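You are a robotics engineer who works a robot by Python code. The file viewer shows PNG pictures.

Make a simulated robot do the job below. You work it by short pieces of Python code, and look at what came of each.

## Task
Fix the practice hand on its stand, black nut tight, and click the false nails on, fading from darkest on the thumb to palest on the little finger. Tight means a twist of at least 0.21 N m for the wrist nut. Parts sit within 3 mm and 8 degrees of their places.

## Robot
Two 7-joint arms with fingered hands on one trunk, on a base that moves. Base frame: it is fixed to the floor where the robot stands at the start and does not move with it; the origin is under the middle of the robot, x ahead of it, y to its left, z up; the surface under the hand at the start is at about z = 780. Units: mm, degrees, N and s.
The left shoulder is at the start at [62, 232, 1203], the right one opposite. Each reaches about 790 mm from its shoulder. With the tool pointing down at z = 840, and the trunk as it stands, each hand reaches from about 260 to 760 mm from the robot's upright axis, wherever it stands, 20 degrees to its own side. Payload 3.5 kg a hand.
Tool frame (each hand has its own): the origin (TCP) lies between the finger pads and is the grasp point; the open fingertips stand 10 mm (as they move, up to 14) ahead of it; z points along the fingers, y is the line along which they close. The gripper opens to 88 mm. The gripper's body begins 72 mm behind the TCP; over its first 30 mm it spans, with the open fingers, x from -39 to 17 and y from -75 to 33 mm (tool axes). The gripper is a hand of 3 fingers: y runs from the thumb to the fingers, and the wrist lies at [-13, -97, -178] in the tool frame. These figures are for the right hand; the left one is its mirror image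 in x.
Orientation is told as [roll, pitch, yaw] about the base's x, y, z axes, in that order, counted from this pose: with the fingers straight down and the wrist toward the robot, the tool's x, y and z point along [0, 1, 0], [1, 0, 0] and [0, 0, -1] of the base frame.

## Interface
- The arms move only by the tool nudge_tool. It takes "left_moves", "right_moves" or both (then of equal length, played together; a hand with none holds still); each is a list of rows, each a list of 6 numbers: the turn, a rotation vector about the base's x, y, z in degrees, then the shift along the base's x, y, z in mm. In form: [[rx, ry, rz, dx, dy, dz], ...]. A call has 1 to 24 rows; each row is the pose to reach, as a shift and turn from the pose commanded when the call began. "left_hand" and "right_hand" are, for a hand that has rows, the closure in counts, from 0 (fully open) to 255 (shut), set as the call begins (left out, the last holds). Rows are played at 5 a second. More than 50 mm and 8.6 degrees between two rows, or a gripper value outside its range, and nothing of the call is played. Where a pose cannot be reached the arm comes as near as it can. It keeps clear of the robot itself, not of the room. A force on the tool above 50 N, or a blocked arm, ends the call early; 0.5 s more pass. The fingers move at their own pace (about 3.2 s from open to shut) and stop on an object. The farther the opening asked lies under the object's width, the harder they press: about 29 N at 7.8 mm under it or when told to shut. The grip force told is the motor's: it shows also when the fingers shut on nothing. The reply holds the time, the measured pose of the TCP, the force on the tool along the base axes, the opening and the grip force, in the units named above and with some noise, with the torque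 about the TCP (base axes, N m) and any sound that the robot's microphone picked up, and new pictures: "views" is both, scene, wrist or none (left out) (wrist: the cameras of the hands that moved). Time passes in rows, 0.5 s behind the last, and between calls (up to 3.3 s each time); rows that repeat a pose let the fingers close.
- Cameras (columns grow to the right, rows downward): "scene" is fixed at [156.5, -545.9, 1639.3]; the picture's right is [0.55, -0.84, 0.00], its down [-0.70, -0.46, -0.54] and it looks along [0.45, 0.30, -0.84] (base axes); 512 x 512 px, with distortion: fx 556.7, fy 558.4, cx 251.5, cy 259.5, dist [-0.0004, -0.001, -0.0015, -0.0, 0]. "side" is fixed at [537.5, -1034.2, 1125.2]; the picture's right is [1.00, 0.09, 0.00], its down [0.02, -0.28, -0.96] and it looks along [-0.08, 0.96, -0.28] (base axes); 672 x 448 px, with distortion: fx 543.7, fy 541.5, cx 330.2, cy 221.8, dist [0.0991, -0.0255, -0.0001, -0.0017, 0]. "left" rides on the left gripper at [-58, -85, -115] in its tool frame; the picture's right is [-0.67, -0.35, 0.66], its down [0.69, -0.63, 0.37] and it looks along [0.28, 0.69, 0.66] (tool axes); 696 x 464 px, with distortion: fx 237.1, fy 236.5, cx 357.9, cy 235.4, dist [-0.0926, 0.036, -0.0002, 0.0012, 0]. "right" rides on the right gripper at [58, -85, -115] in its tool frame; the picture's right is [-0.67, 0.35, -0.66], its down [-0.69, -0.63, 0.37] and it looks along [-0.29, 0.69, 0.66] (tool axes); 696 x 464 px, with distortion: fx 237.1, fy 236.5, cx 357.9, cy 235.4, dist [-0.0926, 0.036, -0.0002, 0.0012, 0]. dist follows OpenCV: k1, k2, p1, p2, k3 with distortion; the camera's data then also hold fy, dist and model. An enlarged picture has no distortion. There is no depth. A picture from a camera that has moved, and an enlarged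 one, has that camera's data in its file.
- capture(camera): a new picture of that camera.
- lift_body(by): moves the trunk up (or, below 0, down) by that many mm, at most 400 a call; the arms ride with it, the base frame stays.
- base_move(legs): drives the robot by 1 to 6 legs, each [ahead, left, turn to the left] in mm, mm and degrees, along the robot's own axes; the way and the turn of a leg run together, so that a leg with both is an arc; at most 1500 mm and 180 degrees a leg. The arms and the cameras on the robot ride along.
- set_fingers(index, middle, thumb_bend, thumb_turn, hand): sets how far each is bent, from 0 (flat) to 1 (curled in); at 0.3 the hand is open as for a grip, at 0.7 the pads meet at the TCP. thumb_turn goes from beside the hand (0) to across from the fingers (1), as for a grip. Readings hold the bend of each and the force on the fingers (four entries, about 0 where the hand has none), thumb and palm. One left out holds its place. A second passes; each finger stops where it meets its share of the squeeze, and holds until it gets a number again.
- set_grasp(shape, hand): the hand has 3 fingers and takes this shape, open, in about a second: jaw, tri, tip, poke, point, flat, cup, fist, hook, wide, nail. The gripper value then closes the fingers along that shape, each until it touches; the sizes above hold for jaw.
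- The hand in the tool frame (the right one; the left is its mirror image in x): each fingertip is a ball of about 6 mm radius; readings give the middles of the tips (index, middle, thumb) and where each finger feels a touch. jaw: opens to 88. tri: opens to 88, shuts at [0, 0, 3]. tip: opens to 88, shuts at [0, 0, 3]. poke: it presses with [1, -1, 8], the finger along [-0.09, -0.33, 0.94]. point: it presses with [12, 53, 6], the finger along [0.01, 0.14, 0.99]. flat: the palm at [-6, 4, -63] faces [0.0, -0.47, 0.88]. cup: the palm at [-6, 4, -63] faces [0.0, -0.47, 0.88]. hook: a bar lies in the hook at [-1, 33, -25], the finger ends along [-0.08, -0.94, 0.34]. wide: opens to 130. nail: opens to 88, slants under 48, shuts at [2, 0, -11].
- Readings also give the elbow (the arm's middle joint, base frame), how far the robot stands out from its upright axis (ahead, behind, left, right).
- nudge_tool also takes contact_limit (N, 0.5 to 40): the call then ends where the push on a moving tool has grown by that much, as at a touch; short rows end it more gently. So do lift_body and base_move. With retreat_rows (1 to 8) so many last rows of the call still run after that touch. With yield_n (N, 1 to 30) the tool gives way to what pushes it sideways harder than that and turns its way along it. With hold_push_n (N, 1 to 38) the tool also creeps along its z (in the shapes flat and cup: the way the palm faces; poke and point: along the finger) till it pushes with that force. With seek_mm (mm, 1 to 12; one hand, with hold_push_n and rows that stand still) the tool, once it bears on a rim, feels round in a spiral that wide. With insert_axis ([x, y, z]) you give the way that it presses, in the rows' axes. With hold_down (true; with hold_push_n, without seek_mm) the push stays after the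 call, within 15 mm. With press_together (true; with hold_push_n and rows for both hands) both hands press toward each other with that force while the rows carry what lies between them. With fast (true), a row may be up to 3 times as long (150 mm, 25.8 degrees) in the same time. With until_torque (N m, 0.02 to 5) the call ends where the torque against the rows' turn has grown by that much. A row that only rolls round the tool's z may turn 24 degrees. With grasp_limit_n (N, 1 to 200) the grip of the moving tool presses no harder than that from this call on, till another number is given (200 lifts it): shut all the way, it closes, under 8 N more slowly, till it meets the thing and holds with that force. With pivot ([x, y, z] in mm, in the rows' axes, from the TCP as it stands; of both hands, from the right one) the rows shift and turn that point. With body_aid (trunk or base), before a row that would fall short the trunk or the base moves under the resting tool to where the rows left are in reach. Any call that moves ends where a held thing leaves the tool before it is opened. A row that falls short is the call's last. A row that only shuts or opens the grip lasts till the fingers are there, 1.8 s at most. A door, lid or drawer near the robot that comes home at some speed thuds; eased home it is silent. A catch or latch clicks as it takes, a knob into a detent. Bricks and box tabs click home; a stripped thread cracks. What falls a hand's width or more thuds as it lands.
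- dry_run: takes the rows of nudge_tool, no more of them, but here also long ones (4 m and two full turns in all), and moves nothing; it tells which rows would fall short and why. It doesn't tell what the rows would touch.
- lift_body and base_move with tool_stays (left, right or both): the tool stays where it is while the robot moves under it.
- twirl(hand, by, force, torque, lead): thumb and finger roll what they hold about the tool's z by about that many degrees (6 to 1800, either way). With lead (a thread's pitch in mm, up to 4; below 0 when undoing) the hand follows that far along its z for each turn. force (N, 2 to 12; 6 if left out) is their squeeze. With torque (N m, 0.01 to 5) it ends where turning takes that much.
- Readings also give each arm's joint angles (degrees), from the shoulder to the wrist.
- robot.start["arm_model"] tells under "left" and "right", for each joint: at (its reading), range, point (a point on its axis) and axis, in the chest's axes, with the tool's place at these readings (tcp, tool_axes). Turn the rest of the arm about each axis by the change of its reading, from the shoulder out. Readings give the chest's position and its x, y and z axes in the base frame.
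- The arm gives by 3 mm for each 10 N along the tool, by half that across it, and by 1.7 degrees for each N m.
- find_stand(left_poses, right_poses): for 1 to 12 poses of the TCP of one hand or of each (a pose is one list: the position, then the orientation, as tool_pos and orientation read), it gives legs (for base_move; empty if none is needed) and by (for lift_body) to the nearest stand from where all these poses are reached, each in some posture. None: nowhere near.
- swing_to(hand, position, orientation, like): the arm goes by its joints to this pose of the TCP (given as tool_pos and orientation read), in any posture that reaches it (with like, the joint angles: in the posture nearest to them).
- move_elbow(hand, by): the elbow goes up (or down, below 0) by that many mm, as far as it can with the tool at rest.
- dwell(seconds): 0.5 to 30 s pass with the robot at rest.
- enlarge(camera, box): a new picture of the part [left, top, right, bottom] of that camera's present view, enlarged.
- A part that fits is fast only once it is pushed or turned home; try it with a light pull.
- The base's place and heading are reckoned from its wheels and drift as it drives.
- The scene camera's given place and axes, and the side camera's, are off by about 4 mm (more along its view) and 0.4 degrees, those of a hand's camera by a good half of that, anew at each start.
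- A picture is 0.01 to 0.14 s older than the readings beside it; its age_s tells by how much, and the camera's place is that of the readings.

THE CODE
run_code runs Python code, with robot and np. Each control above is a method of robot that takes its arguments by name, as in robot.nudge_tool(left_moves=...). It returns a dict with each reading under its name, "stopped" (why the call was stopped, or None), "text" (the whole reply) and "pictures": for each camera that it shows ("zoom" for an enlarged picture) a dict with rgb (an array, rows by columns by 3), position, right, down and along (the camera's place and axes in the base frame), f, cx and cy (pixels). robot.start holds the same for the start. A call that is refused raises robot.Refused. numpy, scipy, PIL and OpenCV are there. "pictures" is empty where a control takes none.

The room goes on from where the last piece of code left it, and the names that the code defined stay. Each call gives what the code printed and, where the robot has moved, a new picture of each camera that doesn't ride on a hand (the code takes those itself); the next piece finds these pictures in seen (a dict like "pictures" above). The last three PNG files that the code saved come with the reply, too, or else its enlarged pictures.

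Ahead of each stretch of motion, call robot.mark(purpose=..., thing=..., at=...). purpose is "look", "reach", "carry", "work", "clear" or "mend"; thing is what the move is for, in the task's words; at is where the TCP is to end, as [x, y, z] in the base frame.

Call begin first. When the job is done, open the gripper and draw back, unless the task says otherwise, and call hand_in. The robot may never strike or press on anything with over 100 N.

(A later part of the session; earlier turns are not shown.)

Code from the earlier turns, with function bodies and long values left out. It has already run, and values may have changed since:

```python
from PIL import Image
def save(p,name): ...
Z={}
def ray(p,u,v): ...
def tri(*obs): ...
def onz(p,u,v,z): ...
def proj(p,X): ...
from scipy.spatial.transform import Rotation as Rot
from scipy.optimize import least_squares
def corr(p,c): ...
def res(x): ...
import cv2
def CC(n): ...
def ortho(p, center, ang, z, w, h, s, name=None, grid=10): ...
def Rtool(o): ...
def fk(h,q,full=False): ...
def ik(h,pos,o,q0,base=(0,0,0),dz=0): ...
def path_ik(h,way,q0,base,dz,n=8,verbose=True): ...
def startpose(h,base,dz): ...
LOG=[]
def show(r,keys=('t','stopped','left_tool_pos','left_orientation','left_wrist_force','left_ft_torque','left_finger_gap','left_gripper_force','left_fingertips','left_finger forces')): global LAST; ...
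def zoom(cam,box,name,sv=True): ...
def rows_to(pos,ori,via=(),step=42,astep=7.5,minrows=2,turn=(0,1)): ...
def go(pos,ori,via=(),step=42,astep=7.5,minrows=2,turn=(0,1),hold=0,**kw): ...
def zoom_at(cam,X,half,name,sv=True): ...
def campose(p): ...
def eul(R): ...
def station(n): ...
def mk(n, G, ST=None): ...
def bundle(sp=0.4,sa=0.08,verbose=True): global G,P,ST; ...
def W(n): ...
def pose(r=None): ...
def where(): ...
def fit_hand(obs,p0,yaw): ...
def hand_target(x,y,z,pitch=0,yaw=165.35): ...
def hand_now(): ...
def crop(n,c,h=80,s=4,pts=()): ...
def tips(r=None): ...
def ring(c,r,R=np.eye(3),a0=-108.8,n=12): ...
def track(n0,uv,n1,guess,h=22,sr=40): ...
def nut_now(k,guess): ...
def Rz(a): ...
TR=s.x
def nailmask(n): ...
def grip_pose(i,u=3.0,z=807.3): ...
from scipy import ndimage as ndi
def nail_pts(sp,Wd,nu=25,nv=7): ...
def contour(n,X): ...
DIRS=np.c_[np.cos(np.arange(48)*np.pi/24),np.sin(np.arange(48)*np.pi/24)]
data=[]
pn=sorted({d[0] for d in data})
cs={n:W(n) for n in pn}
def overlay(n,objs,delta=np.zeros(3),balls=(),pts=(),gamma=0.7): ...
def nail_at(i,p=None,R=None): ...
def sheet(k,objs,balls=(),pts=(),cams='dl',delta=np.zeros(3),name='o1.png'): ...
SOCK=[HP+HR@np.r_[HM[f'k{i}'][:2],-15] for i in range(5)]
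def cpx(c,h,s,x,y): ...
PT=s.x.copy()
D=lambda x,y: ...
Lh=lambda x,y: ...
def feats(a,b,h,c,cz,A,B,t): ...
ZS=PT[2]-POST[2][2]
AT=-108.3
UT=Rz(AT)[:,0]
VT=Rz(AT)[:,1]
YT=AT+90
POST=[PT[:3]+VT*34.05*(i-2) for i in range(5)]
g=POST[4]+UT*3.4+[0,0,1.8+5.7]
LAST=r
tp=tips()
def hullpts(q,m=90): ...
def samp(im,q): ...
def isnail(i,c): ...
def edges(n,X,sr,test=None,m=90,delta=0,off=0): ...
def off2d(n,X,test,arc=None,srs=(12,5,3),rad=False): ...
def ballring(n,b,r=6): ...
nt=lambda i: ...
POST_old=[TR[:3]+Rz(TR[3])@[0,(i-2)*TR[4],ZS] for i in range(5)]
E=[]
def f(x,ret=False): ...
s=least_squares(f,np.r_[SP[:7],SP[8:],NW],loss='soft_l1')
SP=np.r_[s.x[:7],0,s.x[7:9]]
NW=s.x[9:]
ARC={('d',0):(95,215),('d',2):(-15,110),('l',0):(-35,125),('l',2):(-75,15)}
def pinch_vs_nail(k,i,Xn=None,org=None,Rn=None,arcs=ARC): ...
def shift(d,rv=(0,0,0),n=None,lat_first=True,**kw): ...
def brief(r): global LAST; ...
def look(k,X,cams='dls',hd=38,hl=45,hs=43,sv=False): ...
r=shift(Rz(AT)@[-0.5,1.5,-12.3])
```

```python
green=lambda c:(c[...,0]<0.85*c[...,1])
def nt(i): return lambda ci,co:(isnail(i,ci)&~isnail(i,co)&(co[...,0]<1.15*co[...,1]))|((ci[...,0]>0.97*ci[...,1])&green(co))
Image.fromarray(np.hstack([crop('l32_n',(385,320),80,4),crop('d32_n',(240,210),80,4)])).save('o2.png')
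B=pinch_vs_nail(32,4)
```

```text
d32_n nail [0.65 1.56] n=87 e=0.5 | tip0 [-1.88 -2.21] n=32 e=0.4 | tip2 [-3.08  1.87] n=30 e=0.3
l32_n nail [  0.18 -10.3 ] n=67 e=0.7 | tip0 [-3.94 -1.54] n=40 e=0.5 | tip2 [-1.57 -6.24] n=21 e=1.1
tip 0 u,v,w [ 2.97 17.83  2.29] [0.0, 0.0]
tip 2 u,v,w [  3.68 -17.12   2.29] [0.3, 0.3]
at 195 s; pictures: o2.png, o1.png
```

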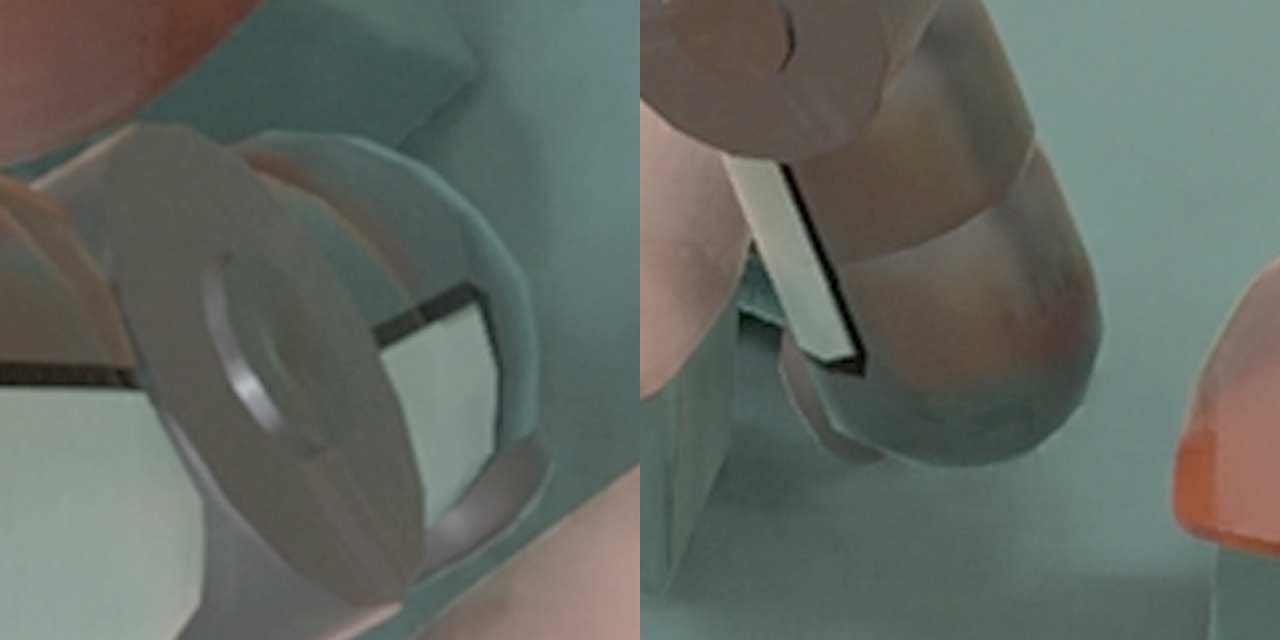

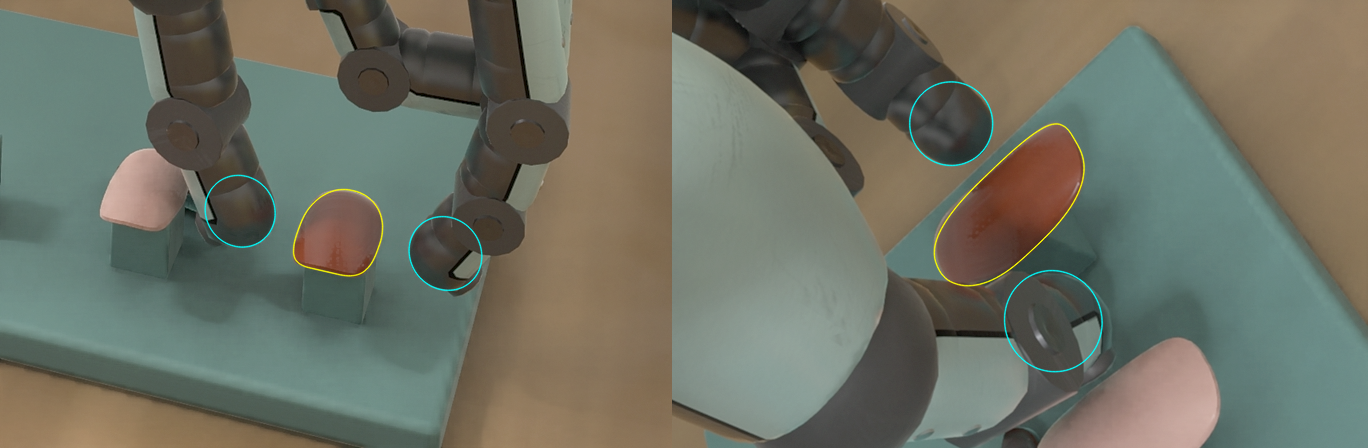

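```python
r=robot.nudge_tool(left_moves=[[0]*6],left_hand=255,grasp_limit_n=4);brief(r);where()
look(33,POST[4]+UT*4,'dl')
ARC[('l',2)]=(-90,-25)
B=pinch_vs_nail(33,4)
Image.fromarray(np.hstack([crop('d33_n',(336,230),130,3),crop('l33_n',(345,230),130,3)])).save('o2.png')
```

```text
t: 196.7 | tool_pos: [628.9, -530.0, 807.2] | orientation: [-0.2, -1.1, -18.3] | wrist_force: [-1.1, 0.1, -0.3] | mean force: [-0.03, 0.06, 0.13] | ft_torque: [0.01, -0.05, 0.01] | finger_gap: 10.8 | gripper_force: 4.0 | finger forces: [3.8, 0.1, 0.1, 0.1, 4.3, 0.0] | fingertips: [[-0.3, 11.3, 3.1], [7.4, -2.8, -43.3], [0.1, -11.0, 1.8]] | touch: [[-1.4, 6.7, 3.6], -, [-0.1, -7.7, 3.5]] | joint angles: [109.4, 24.2, -100.5, 76.2, 79.1, -67.4, 107.1]
cam-pose [ 628.66 -531.09  806.85] [ -0.07  -1.21 -18.51]
d33_n nail [3.36 0.64] n=59 e=0.5 | tip0 [-6.02 -1.99] n=32 e=0.5 | tip2 [1.13 5.53] n=21 e=0.5
l33_n nail [ -4.61 -14.03] n=49 e=0.6 | tip0 [-4.48  2.78] n=22 e=0.7 | tip2 [-0.17  1.72] n=16 e=0.6
tip 0 u,v,w [ 3.24 10.96  2.19] [0.1, 0.1]
tip 2 u,v,w [  2.59 -10.32   1.59] [0.1, 0.1]
at 197 s; pictures: scene, side, o1.png, o2.png
```

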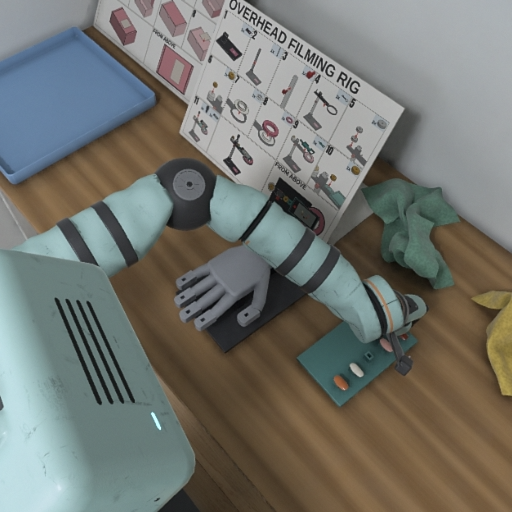

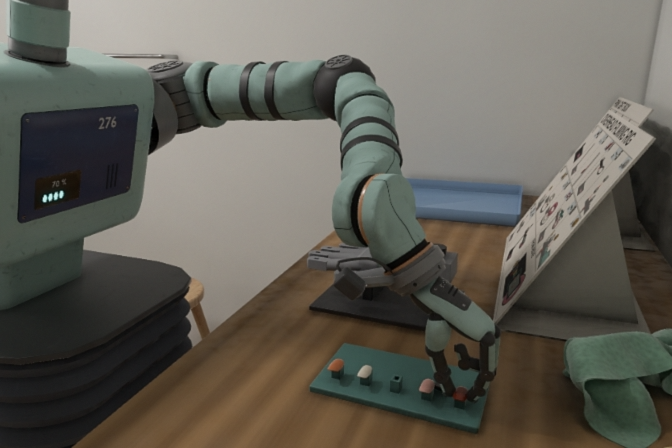

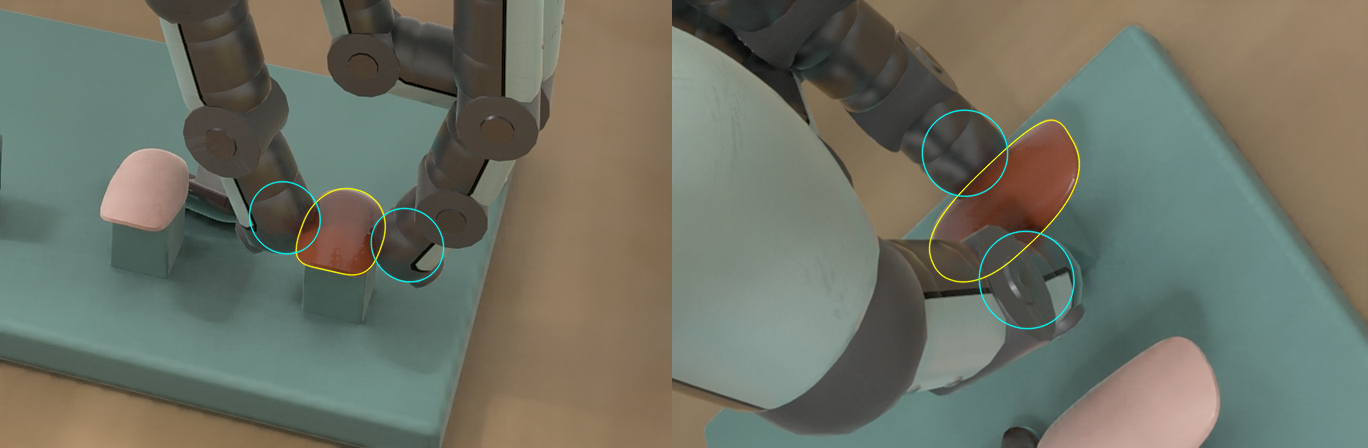

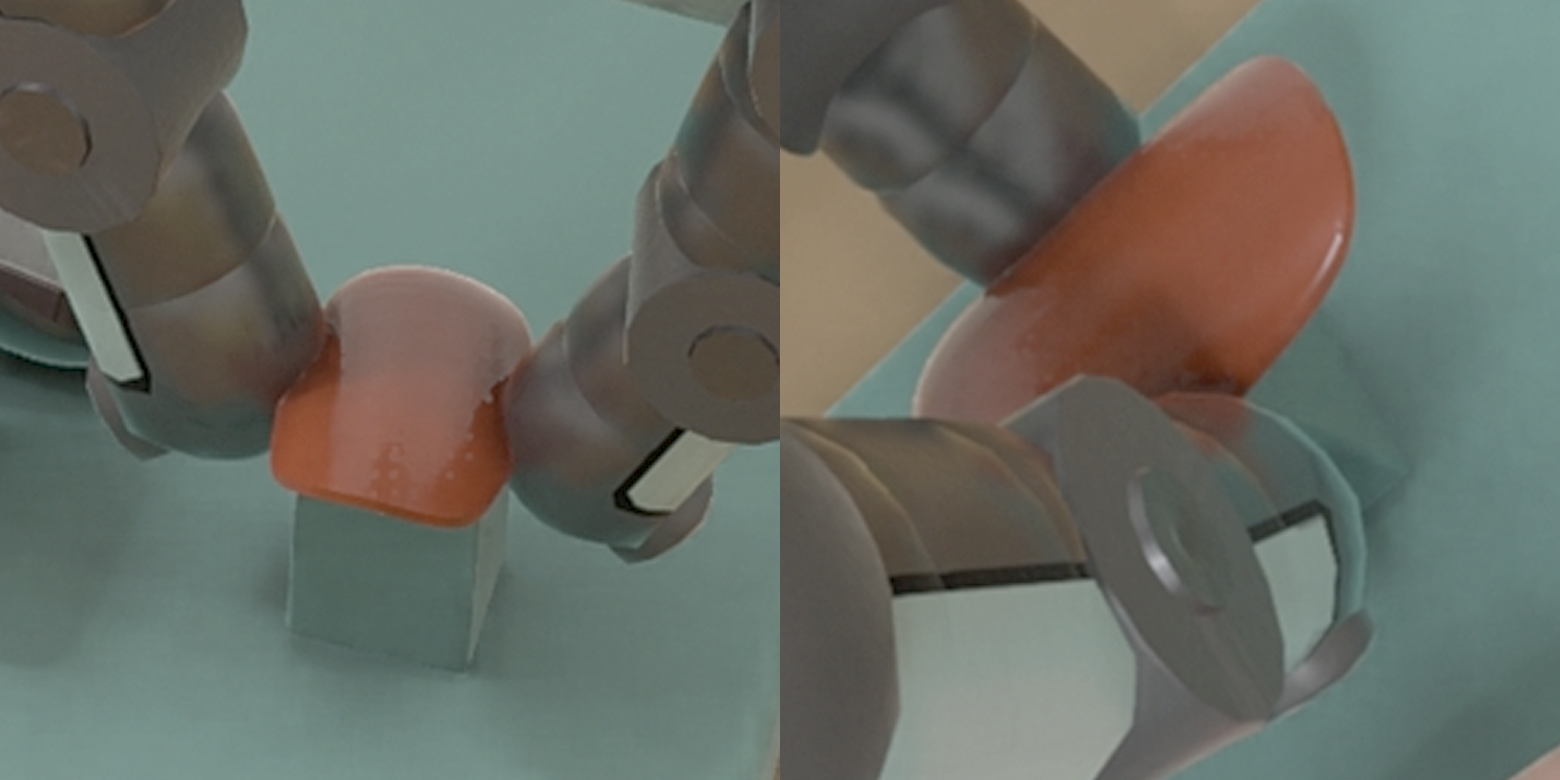

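```python
robot.mark(purpose='carry',thing='red false nail',at=(SOCK[1]+[-3,1,11]).round(1).tolist())
r=shift([0,0,5],n=3);where()
look(34,POST[4]+UT*4,'dl')
Image.fromarray(np.hstack([crop('d34_n',(336,220),130,3),crop('l34_n',(325,230),130,3)])).save('o2.png')
```

```text
t: 197.6 | tool_pos: [629.1, -530.4, 811.2] | orientation: [-0.2, -1.1, -18.4] | wrist_force: [0.7, -0.6, -0.3] | ft_torque: [-0.01, -0.01, 0.01] | finger_gap: 10.9 | gripper_force: 3.9 | finger forces: [3.9, 0.0, 0.0, 0.0, 3.9, 0.0] | fingertips: [[-0.3, 11.3, 3.1], [6.8, -3.3, -45.9], [0.1, -11.0, 1.8]] | touch: [[-1.3, 6.6, 2.9], -, [0.1, -5.1, 3.5]] | joint angles: [109.8, 24.5, -100.2, 76.4, 79.6, -67.7, 106.9]
cam-pose [ 628.01 -531.12  809.73] [ -0.15  -1.19 -18.39]
at 198 s; pictures: scene, side, o2.png
```

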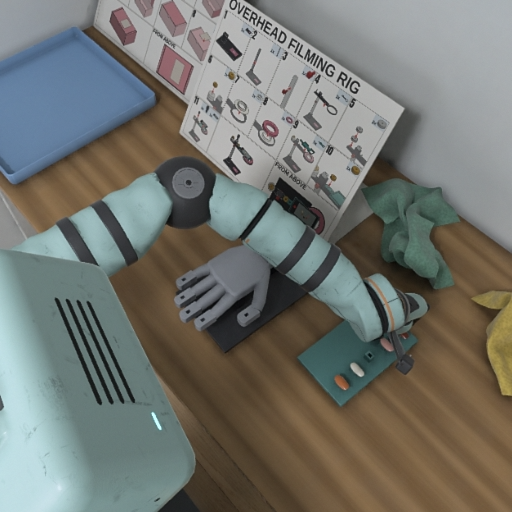

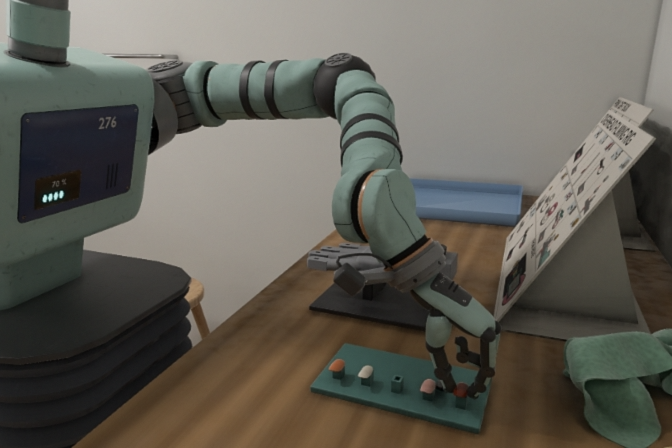

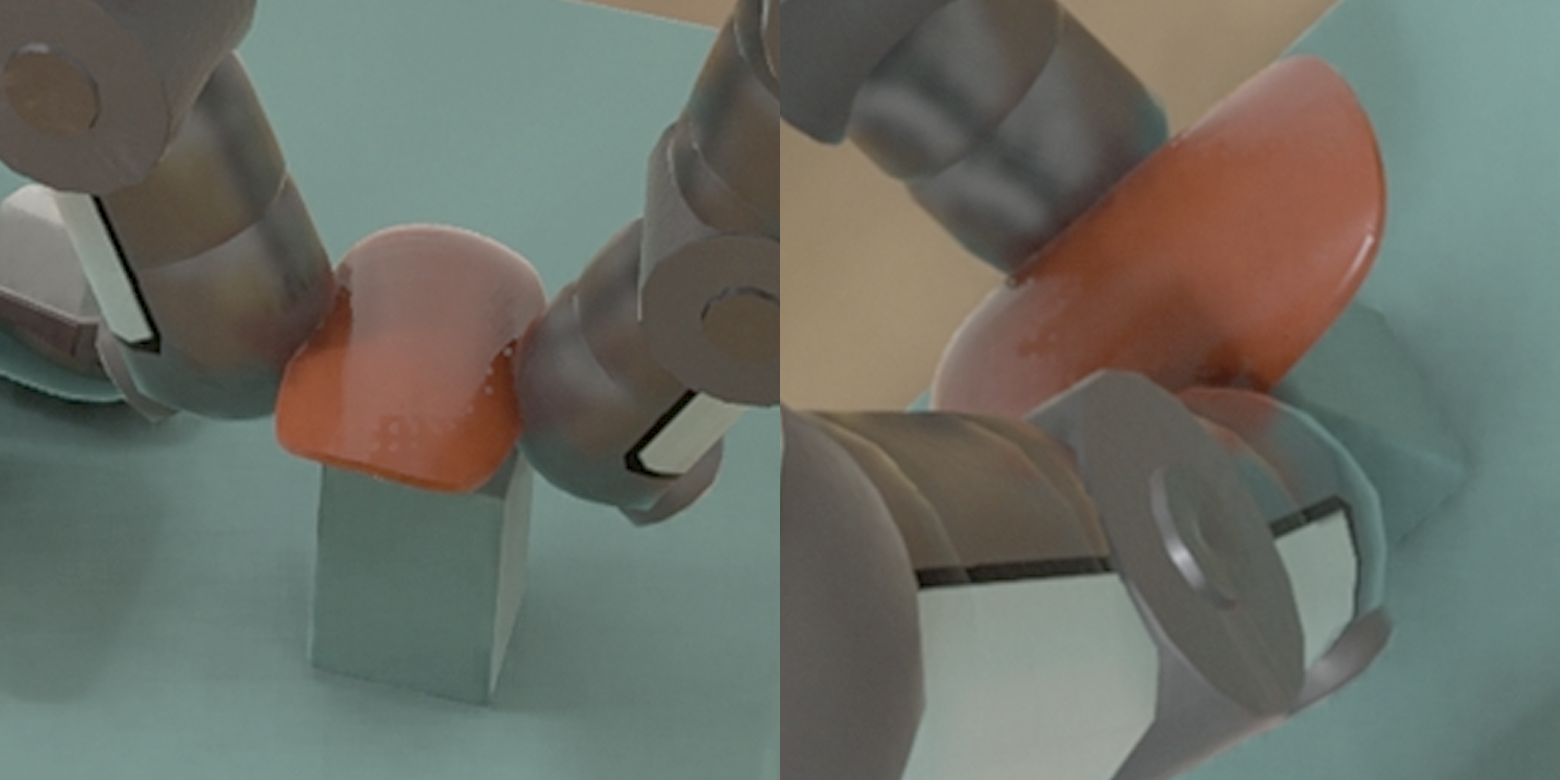

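```python
NT=np.array([3.6,-0.3,7.1]);AH=161.8;YH=AH-270
def place_pose(j,h,ori=None):
    ori=[0,-1,YH] if ori is None else ori
    return SOCK[j]+[0,0,h]-Rtool(ori)@NT,ori
def carry(j,h=12,first=(1.5,4,8)):
    p0,_=pose();t,o=place_pose(j,h)
    rows=rows_to(t,o,via=[p0+[0,0,25],[p0[0]*.7+t[0]*.3,p0[1]*.7+t[1]*.3,885],t+[6,-10,20]],minrows=16,step=36,turn=(0.08,0.92))
    rows=[[0,0,0,0,0,z] for z in first]+[x for x in rows if x[5]>first[-1]+4]
    a,b=np.array(rows[-2]),np.array(rows[-1]);rows=rows[:-1]+[(0.3*a+0.7*b).tolist(),b.tolist()]
    assert len(rows)<=24,len(rows)
    tx=robot.dry_run(left_moves=rows)['text'];assert tx.startswith('every'),tx
    r=robot.nudge_tool(left_moves=rows);brief(r);where();return r
r=carry(1)
look(35,SOCK[1]+[0,0,7],'dls',hd=30,hs=32,sv=True)
```

```text
t: 203.0 | tool_pos: [450.1, -255.7, 866.7] | orientation: [-0.1, -0.9, -108.1] | wrist_force: [0.2, -0.4, -0.7] | ft_torque: [0.02, -0.02, 0.01] | finger_gap: 8.6 | gripper_force: 4.0 | finger forces: [4.2, 0.1, 0.0, 0.0, 4.2, 0.0] | fingertips: [[-1.6, 11.5, 3.2], [6.8, -3.3, -45.9], [0.8, -10.7, 2.3]] | touch: [[-1.1, 6.7, 2.8], -, [-1.3, -6.7, 2.7]] | joint angles: [95.3, 89.6, -88.6, 131.9, 132.1, -48.5, -34.0]
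cam-pose [ 448.93 -255.45  864.86] [  -0.03   -0.93 -108.3 ]
at 203 s; pictures: scene, side, d35_n.png, l35_n.png, s35_n.png
```

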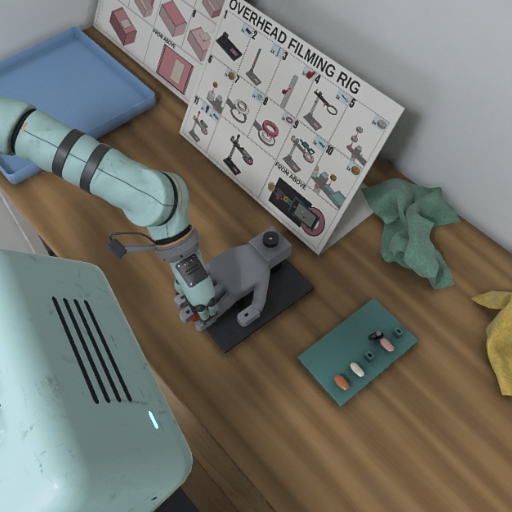

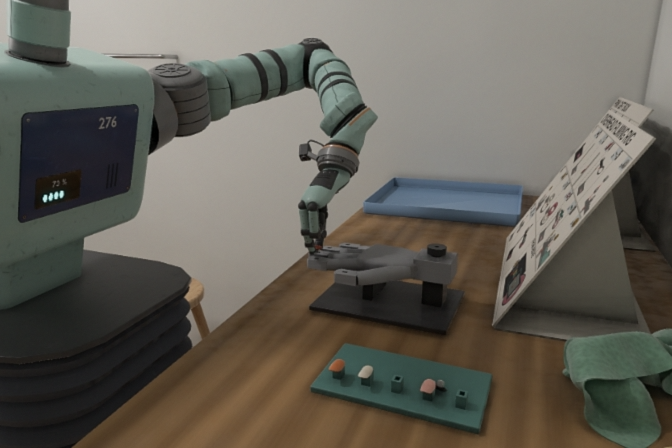

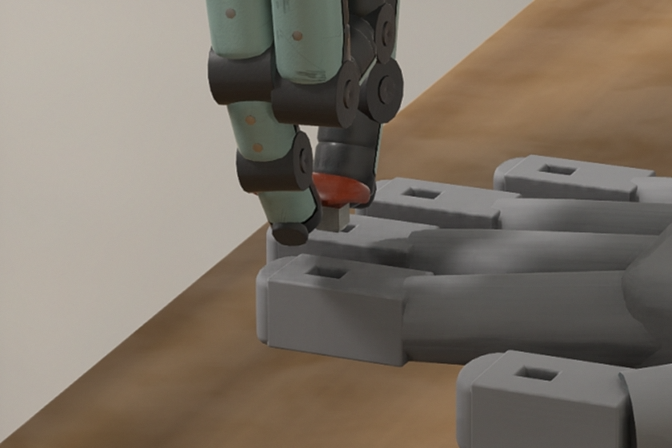

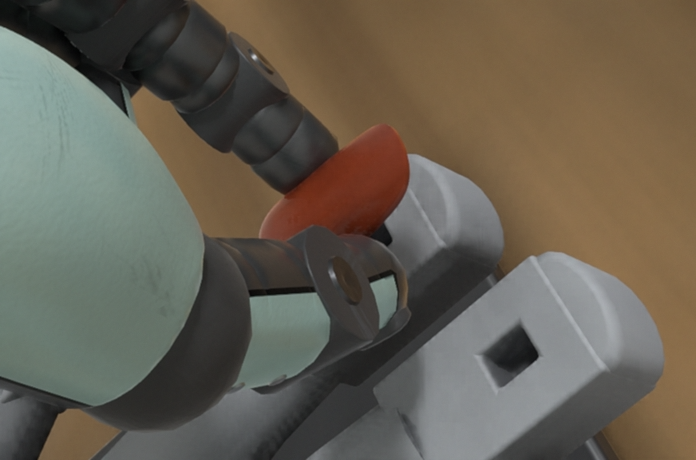

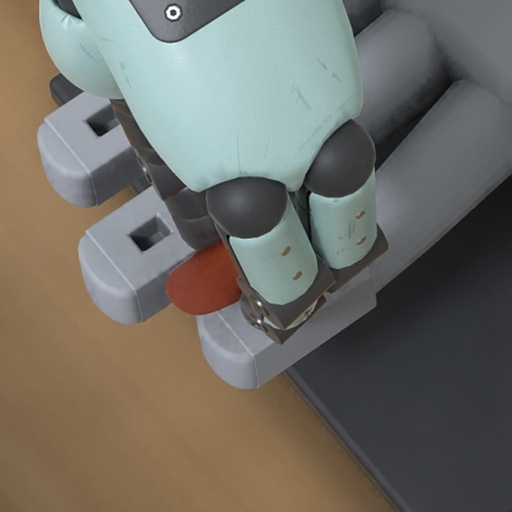

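```python
RH=Rz(AH)
def sockrect(j): return SOCK[j]+np.array([[3.6,2.55,0],[3.6,-2.55,0],[-3.6,-2.55,0],[-3.6,2.55,0]])@RH.T
st=lambda ci,co:(ci.mean(-1)<0.85*co.mean(-1))&(np.abs(co[...,0]-co[...,2])<0.15*co[...,1])
def ntH(i): return lambda ci,co:isnail(i,ci)&~isnail(i,co)
PEG=dict(a=3.2,b=2.05,h=6.0,c=0.8,cz=1.25)
def pegpts():
    a,b,h,c,cz=[PEG[k] for k in('a','b','h','c','cz')]
    return np.array([[sx*x,sy*y,z] for x,y,z in[(a,b,0),(a,b,-h+cz),(a-c,b-c,-h)] for sx in(1,-1) for sy in(1,-1)])
def fingermask(n,tp,grow=0.8):
    # distal links of thumb and index as seen in picture n
    _,R=campose(Z['l'+n[1:]]);m=np.zeros(Z[n]['rgb'].shape[:2],np.uint8)
    for j,sg,L in((0,1,12.5),(2,-1,19)):
        kn=tp[j]+R@np.array([0,sg*np.sin(.72),-np.cos(.72)])*L;up=kn+R@np.array([0,sg*np.sin(.3),-np.cos(.3)])*20
        for A,ra,Bb,rb in((tp[j],6,kn,6.5),(kn,8.5,kn,8.5),(kn,6.5,up,8)):
            cv2.fillConvexPoly(m,cv2.convexHull(proj(W(n),np.r_[ballring(n,A,ra+grow),ballring(n,Bb,rb+grow)]).astype(np.int32)),1)
    return m
def held(k,i,j,refs,x0,manual=(),prior=(3,3,3,6,6,6),cams='dls',mask=True,name='o1.png',srs=(12,6,3)):
    tp=tips();off={};cs={}
    for c in cams:
        n=f'{c}{k}_n';cs[n]=W(n);ref=refs[c]
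        if isinstance(ref,np.ndarray): off[n]=ref;continue
        os_=[off2d(n,sockrect(jj),st) for jj in ref];off[n]=np.mean([o[0] for o in os_],0);print(n,[(o[0].round(1).tolist(),len(o[1])) for o in os_])
    L=nail_pts(SP,NW[i]);x0=np.array(x0,float);x=x0.copy()
    def T(x,L): return SOCK[j]+(x[:3]+np.atleast_2d(L)@Rot.from_euler('xyz',x[3:],degrees=True).as_matrix().T)@RH.T
    for sr in srs:
        Ed={}
        for n in cs:
            q,nr=edges(n,T(x,L),sr,ntH(i),off=off[n],m=120)
            if mask:
                m=fingermask(n,tp);ok=m[q[:,1].astype(int),q[:,0].astype(int)]==0;q,nr=q[ok],nr[ok]
            Ed[n]=(q,nr)
        def f(x):
            r=[((q-off[n])*nr).sum(1)-(proj(cs[n],T(x,L))@nr.T).max(0) for n,(q,nr) in Ed.items() if len(q)]
            r=[0.5*a for a in r]
            for c,p,u,v in manual: n=f'{c}{k}_n';r.append(1.5*(proj(cs[n],T(x,p))[0]+off[n]-[u,v]))
            return np.concatenate(r+[(x-x0)/np.array(prior)])
        s=least_squares(f,x,loss='soft_l1',f_scale=0.7);x=s.x
    cov=np.linalg.inv(s.jac.T@s.jac)
    tip=((T(x,[0,0,-6])-SOCK[j])@RH)[0]
    print('nail u,v,w,roll,pitch,yaw',x,'+-',np.sqrt(np.diag(cov)),'peg tip',tip,{n:len(q) for n,(q,_) in Ed.items()})
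    ims=[]
    for n in cs:
        c=proj(cs[n],T(x,[3,0,-2]))[0].round();im=crop(n,c,110,3);tr=lambda q:((q-c+110)*3*16).astype(np.int32)
        for X,col in[(T(x,L),(255,255,0)),(T(x,pegpts()),(0,255,255))]+[(sockrect(jj),(0,255,0)) for jj in range(5)]:
            cv2.polylines(im,[cv2.convexHull(tr(proj(cs[n],X)+off[n]))],True,col,1,cv2.LINE_AA,4)
        for q in tr(Ed[n][0]): cv2.circle(im,tuple(int(v) for v in q),24,(0,0,255),-1,cv2.LINE_AA,4)
        ims.append(im)
    Image.fromarray(np.hstack(ims)).save(name)
    global OFF;OFF={n[0]:o for n,o in off.items()}
    return x,tip
def guess(j,ang=(0,0,0)):
    p,R=pose();return np.r_[(p+R@NT-SOCK[j])@RH,ang]
print(guess(1))
x,tip=held(35,4,1,dict(d=[1,3,4],l=[2],s=[2]),guess(1))
Image.fromarray(crop('d35_n',(335,215),50,8)).save('o2.png')
```

```text
[-0.36 -2.43 13.45  0.    0.    0.  ]
d35_n [([-2.1, 1.5], 88), ([-2.4, 1.5], 85), ([-1.8, 1.7], 85)]
l35_n [([-3.4, 2.5], 88)]
s35_n [([-0.2, 2.1], 90)]
nail u,v,w,roll,pitch,yaw [ 0.28 -2.52 13.45 -0.02 -0.11 -3.46] +- [0.14 0.3  0.29 0.86 1.28 1.48] peg tip [ 0.29 -2.52  7.45] {'d35_n': 0, 'l35_n': 43, 's35_n': 49}
at 203 s; pictures: o1.png, o2.png
```

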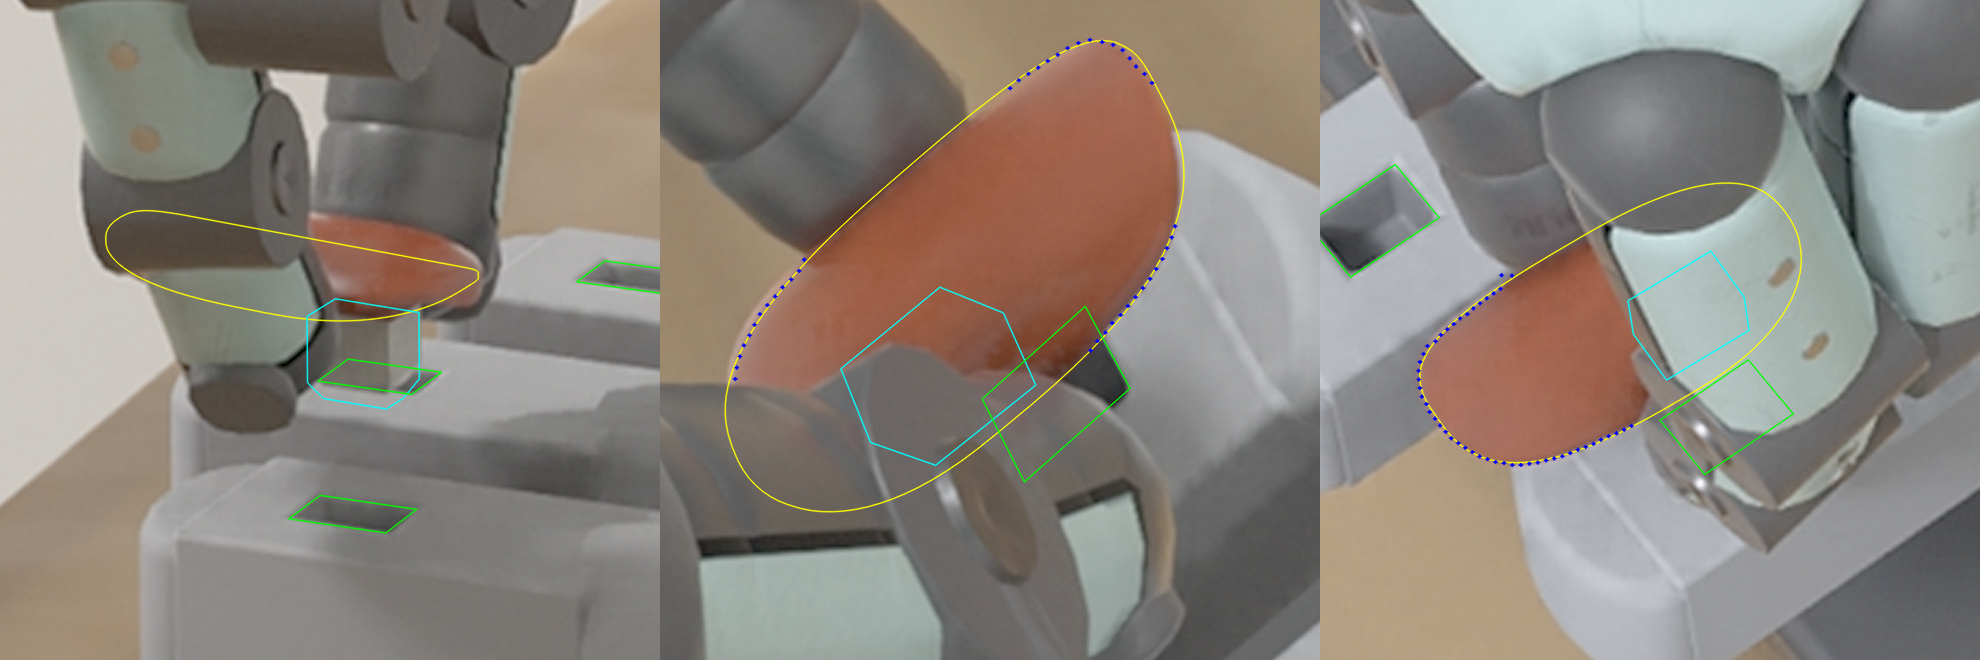

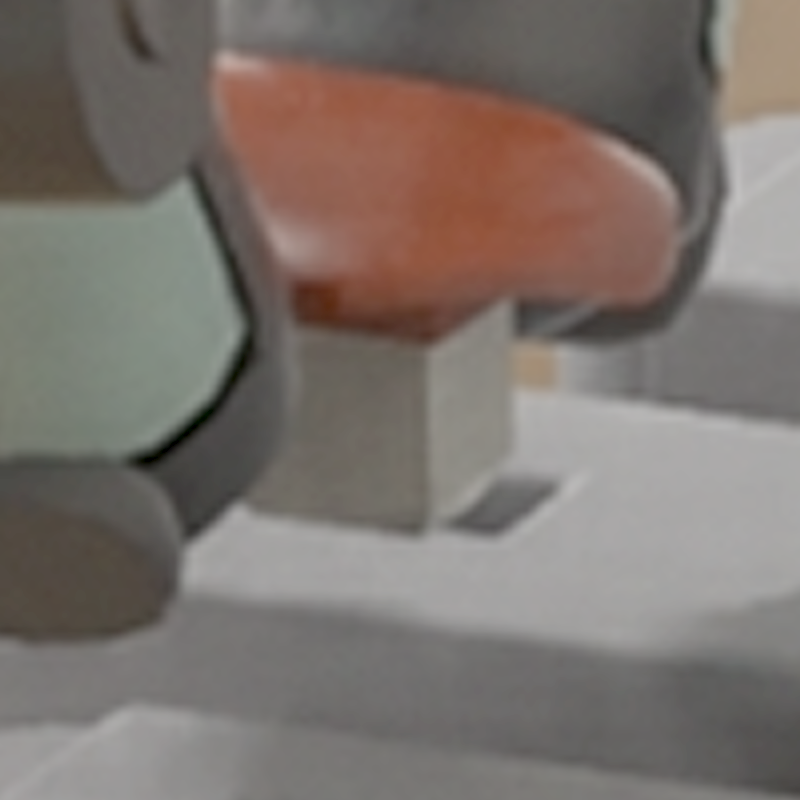

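```python
def nail_pts(sp,Wd,nu=25,nv=9):
    u0,u1,um,n0,n1,z0,a,b,sag,th=sp
    t=np.linspace(0,np.pi/2,nu)
    ua=um-(um-u0)*np.cos(t)**(2/n0);wa=np.sin(t)**(2/n0);ub=um+(u1-um)*np.cos(t)**(2/n1);wb=np.sin(t)**(2/n1)
    u=np.r_[ua,ub];w=np.r_[wa,wb];s=np.linspace(-1,1,nv)
    U=np.repeat(u,nv);Vn=(w[:,None]*s).ravel();S_=np.tile(s,len(u))
    Zt=z0+a*(U-5)-sag*Vn**2+b*np.repeat(w,nv)*(1-S_**2)
    top=np.c_[U,Vn*Wd/2,Zt];e=np.abs(S_)==1
    return np.r_[top,top[e]-[0,0,th]]
SP[7]=0.9
man=[('d',[-3.2,2.05,-4.75],338.3,231.6),('d',[-3.2,-2.05,-4.75],349.1,224.0)]
x,tip=held(35,4,1,dict(d=[1,3,4],l=[2],s=[2]),x,manual=man)
```

```text
d35_n [([-2.1, 1.5], 88), ([-2.4, 1.5], 85), ([-1.8, 1.7], 85)]
l35_n [([-3.4, 2.5], 88)]
s35_n [([-0.2, 2.1], 90)]
nail u,v,w,roll,pitch,yaw [ 0.28 -2.67 13.65 -0.14  0.58 -2.83] +- [0.08 0.11 0.09 0.82 0.44 0.64] peg tip [ 0.22 -2.68  7.65] {'d35_n': 0, 'l35_n': 43, 's35_n': 49}
at 203 s; pictures: o1.png
```

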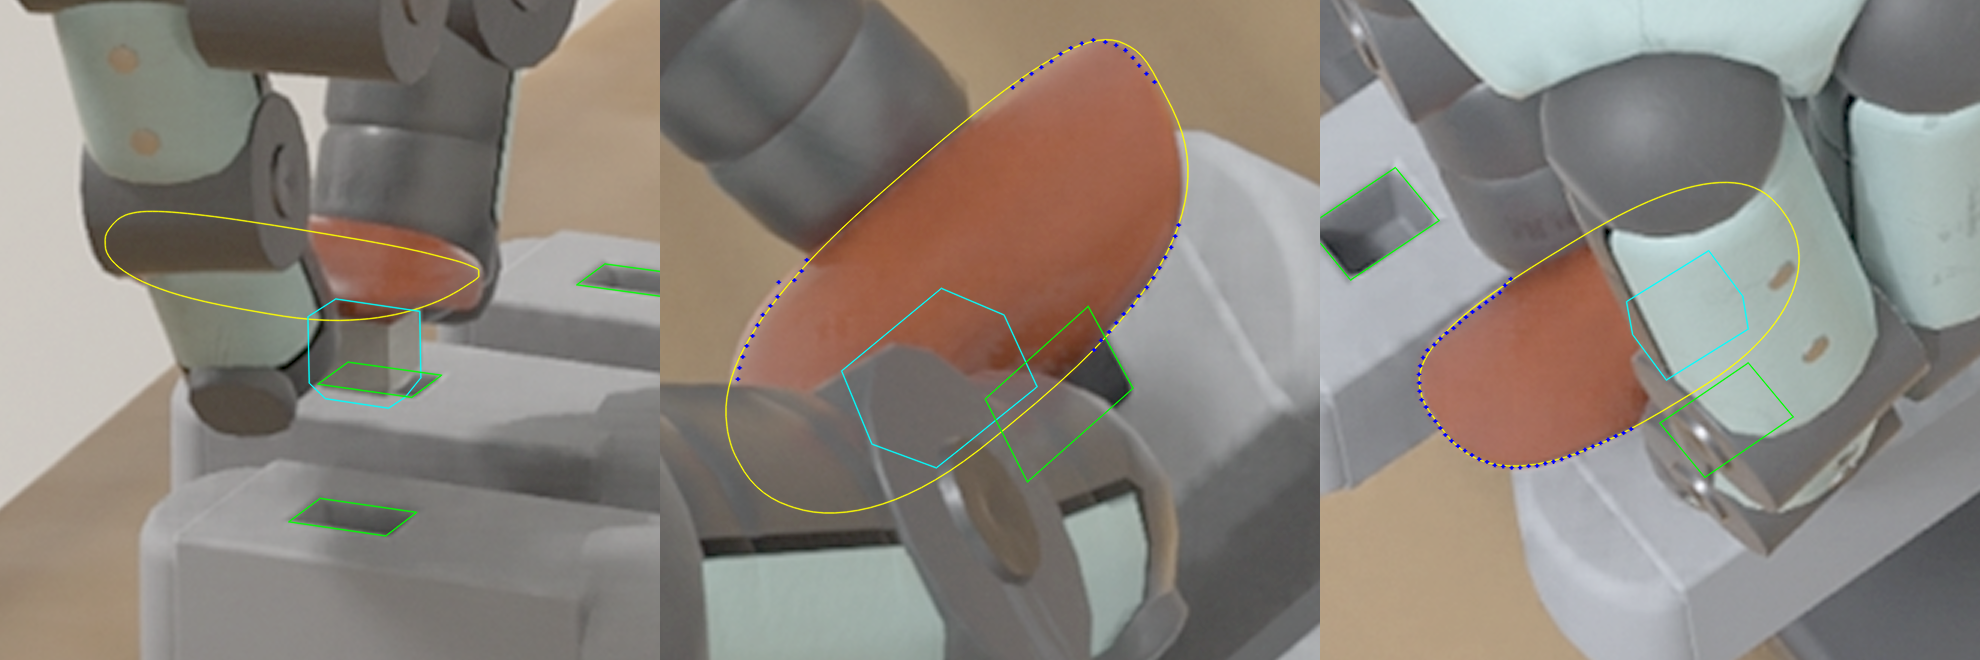

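```python
r=shift(RH@[-0.2,2.8,-6.2],rv=[0,0,3]);where()
look(36,SOCK[1]+[0,0,7],'dls',hd=30,hs=32)
g0=guess(1,(0,0.5,0));print(g0)
x,tip=held(36,4,1,dict(d=[3,4],l=[2],s=[2]),g0,prior=(3,3,3,1,1,1.5))
Image.fromarray(crop('d36_n',(335,240),50,8)).save('o2.png')
```

```text
t: 203.7 | tool_pos: [449.1, -259.0, 859.3] | orientation: [0.0, -1.0, -105.1] | wrist_force: [0.3, 0.3, -0.7] | ft_torque: [-0.01, 0.03, -0.01] | finger_gap: 8.7 | gripper_force: 3.8 | finger forces: [4.2, 0.1, 0.0, 0.0, 4.2, 0.0] | fingertips: [[-1.6, 11.5, 3.2], [6.8, -3.3, -45.9], [0.2, -9.9, 3.4]] | touch: [[-1.1, 6.9, 2.8], -, [-0.5, -6.7, 3.3]] | joint angles: [94.8, 89.7, -89.5, 133.3, 127.3, -45.0, -30.0]
cam-pose [ 446.21 -258.23  859.19] [   0.08   -1.08 -105.35]
[1.35 0.89 7.8  0.   0.5  0.  ]
d36_n [([-2.4, 1.5], 86), ([-1.7, 1.7], 85)]
l36_n [([-6.3, -4.6], 88)]
s36_n [([-0.0, 1.9], 69)]
nail u,v,w,roll,pitch,yaw [ 1.57  0.28  6.94  0.04 -0.35 -0.68] +- [0.11 0.22 0.21 0.67 0.88 1.07] peg tip [1.61 0.28 0.94] {'d36_n': 3, 'l36_n': 39, 's36_n': 46}
at 204 s; pictures: scene, side, o1.png, o2.png
```

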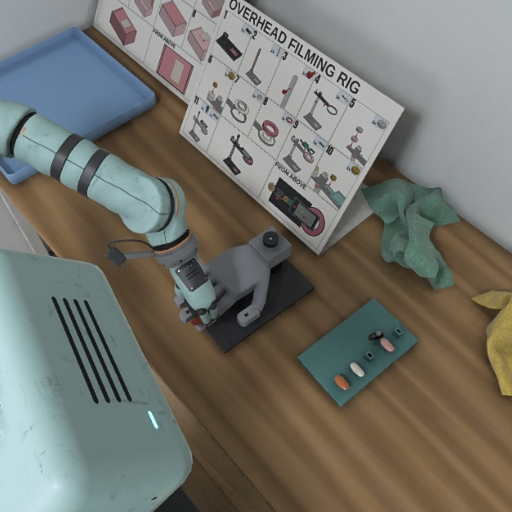

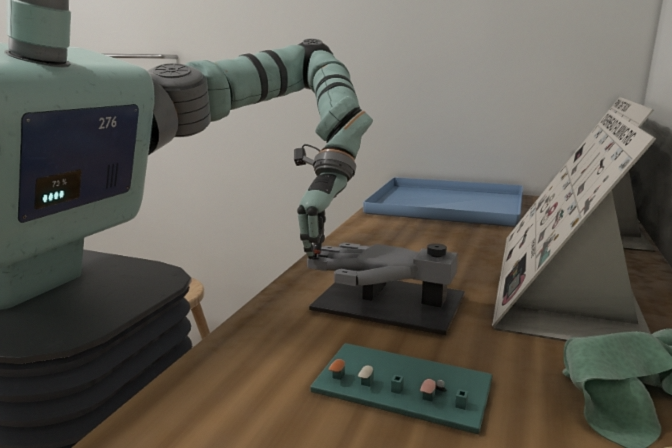

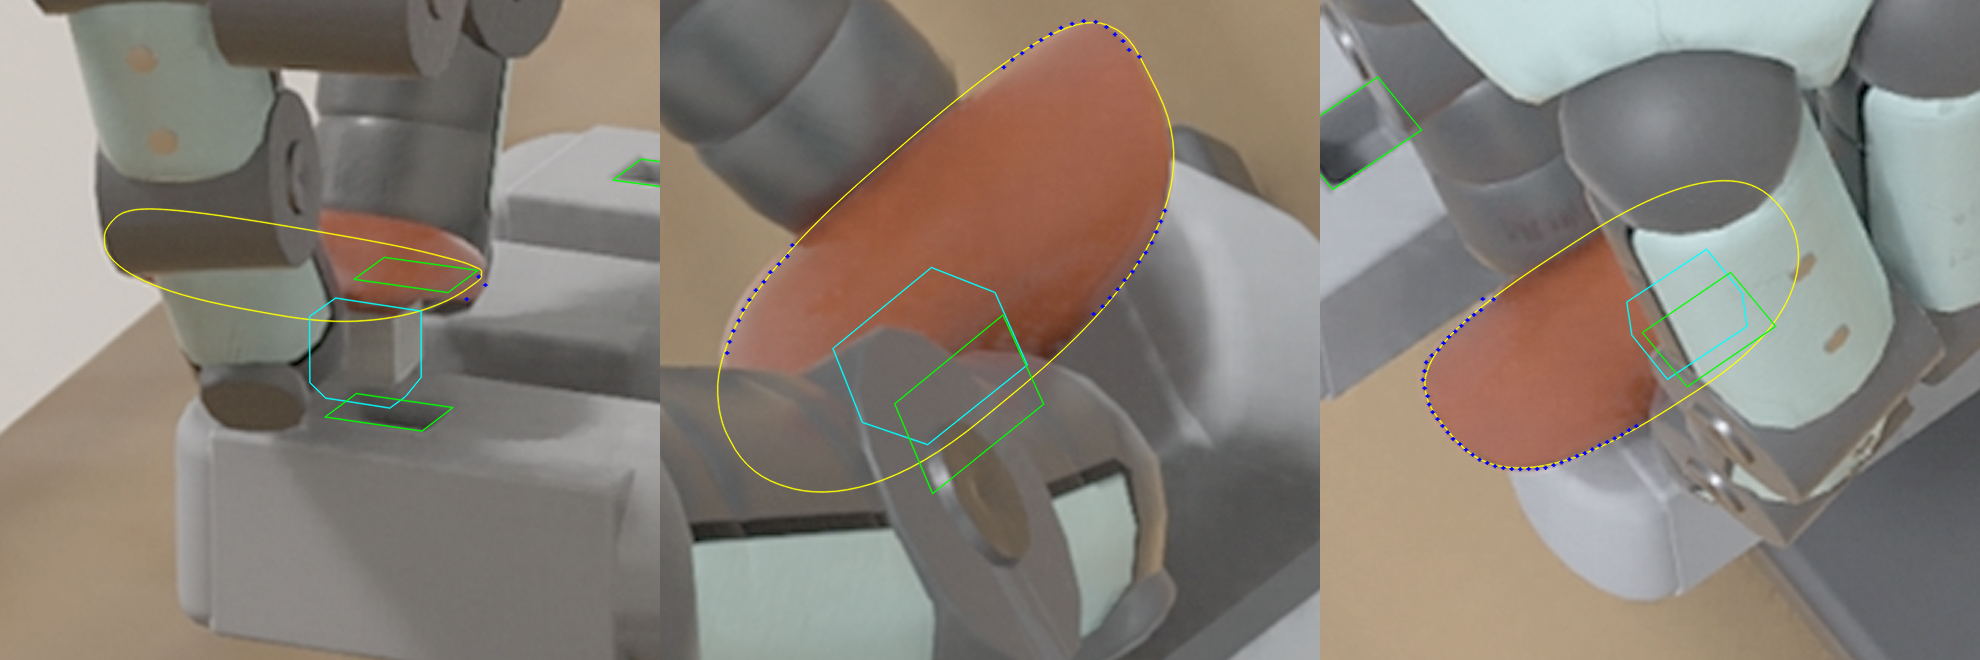

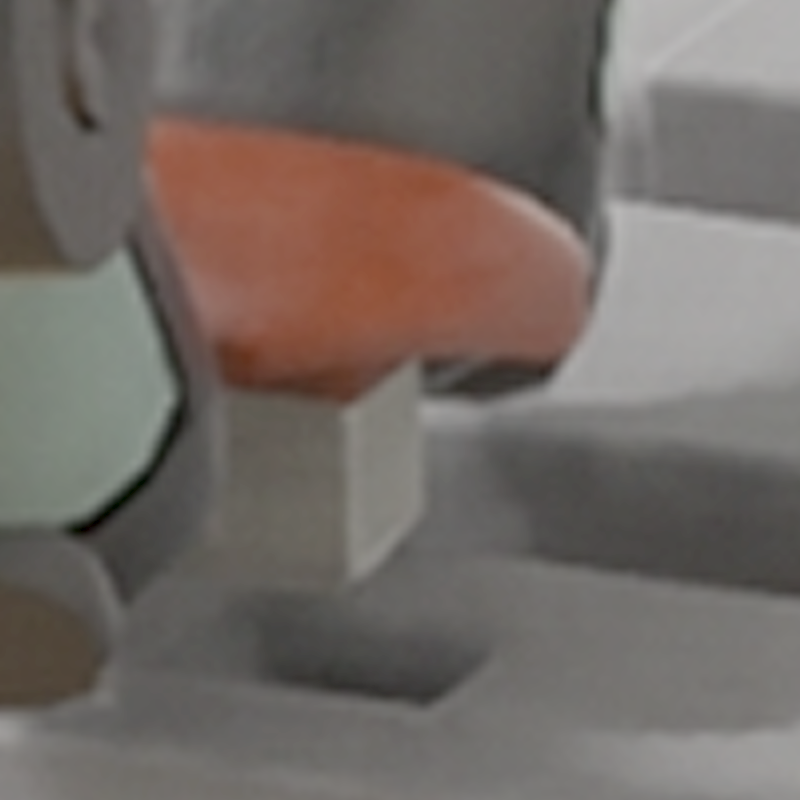

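```python
r=shift(RH@[-1.3,0,-0.6]);where()
look(37,SOCK[1]+[0,0,7],'dls',hd=30,hs=32)
g0=guess(1,(0,0,-0.5));print(g0)
x,tip=held(37,4,1,dict(d=[3,4],l=[2],s=OFF['s']),g0,prior=(3,3,3,1,1,1.5))
Image.fromarray(crop('d37_n',(335,240),50,8)).save('o2.png')
```

```text
t: 204.3 | tool_pos: [448.8, -260.4, 859.7] | orientation: [0.0, -1.0, -105.2] | wrist_force: [0.4, -0.3, 0.5] | ft_torque: [-0.02, -0.02, -0.01] | finger_gap: 9.4 | gripper_force: 4.3 | finger forces: [4.2, 0.0, 0.0, 0.0, 4.2, 0.0] | fingertips: [[-1.6, 11.5, 3.2], [6.8, -3.3, -45.9], [-0.2, -10.7, 2.1]] | touch: [[-0.8, 6.7, 3.2], -, [-0.9, -7.3, 3.2]] | joint angles: [94.8, 89.4, -89.4, 133.0, 127.5, -45.2, -30.1]
cam-pose [ 448.89 -258.63  859.4 ] [   0.06   -1.02 -105.36]
[-1.31  0.43  8.    0.    0.   -0.5 ]
d37_n [([-2.3, 1.5], 86), ([-1.8, 1.7], 85)]
l37_n [([-1.9, -0.6], 48)]
nail u,v,w,roll,pitch,yaw [ 0.31  0.55  8.04 -3.34  0.99 -1.1 ] +- [0.15 0.25 0.23 0.91 0.98 1.17] peg tip [0.2  0.21 2.06] {'d37_n': 1, 'l37_n': 36, 's37_n': 43}
at 204 s; pictures: scene, side, o1.png, o2.png
```

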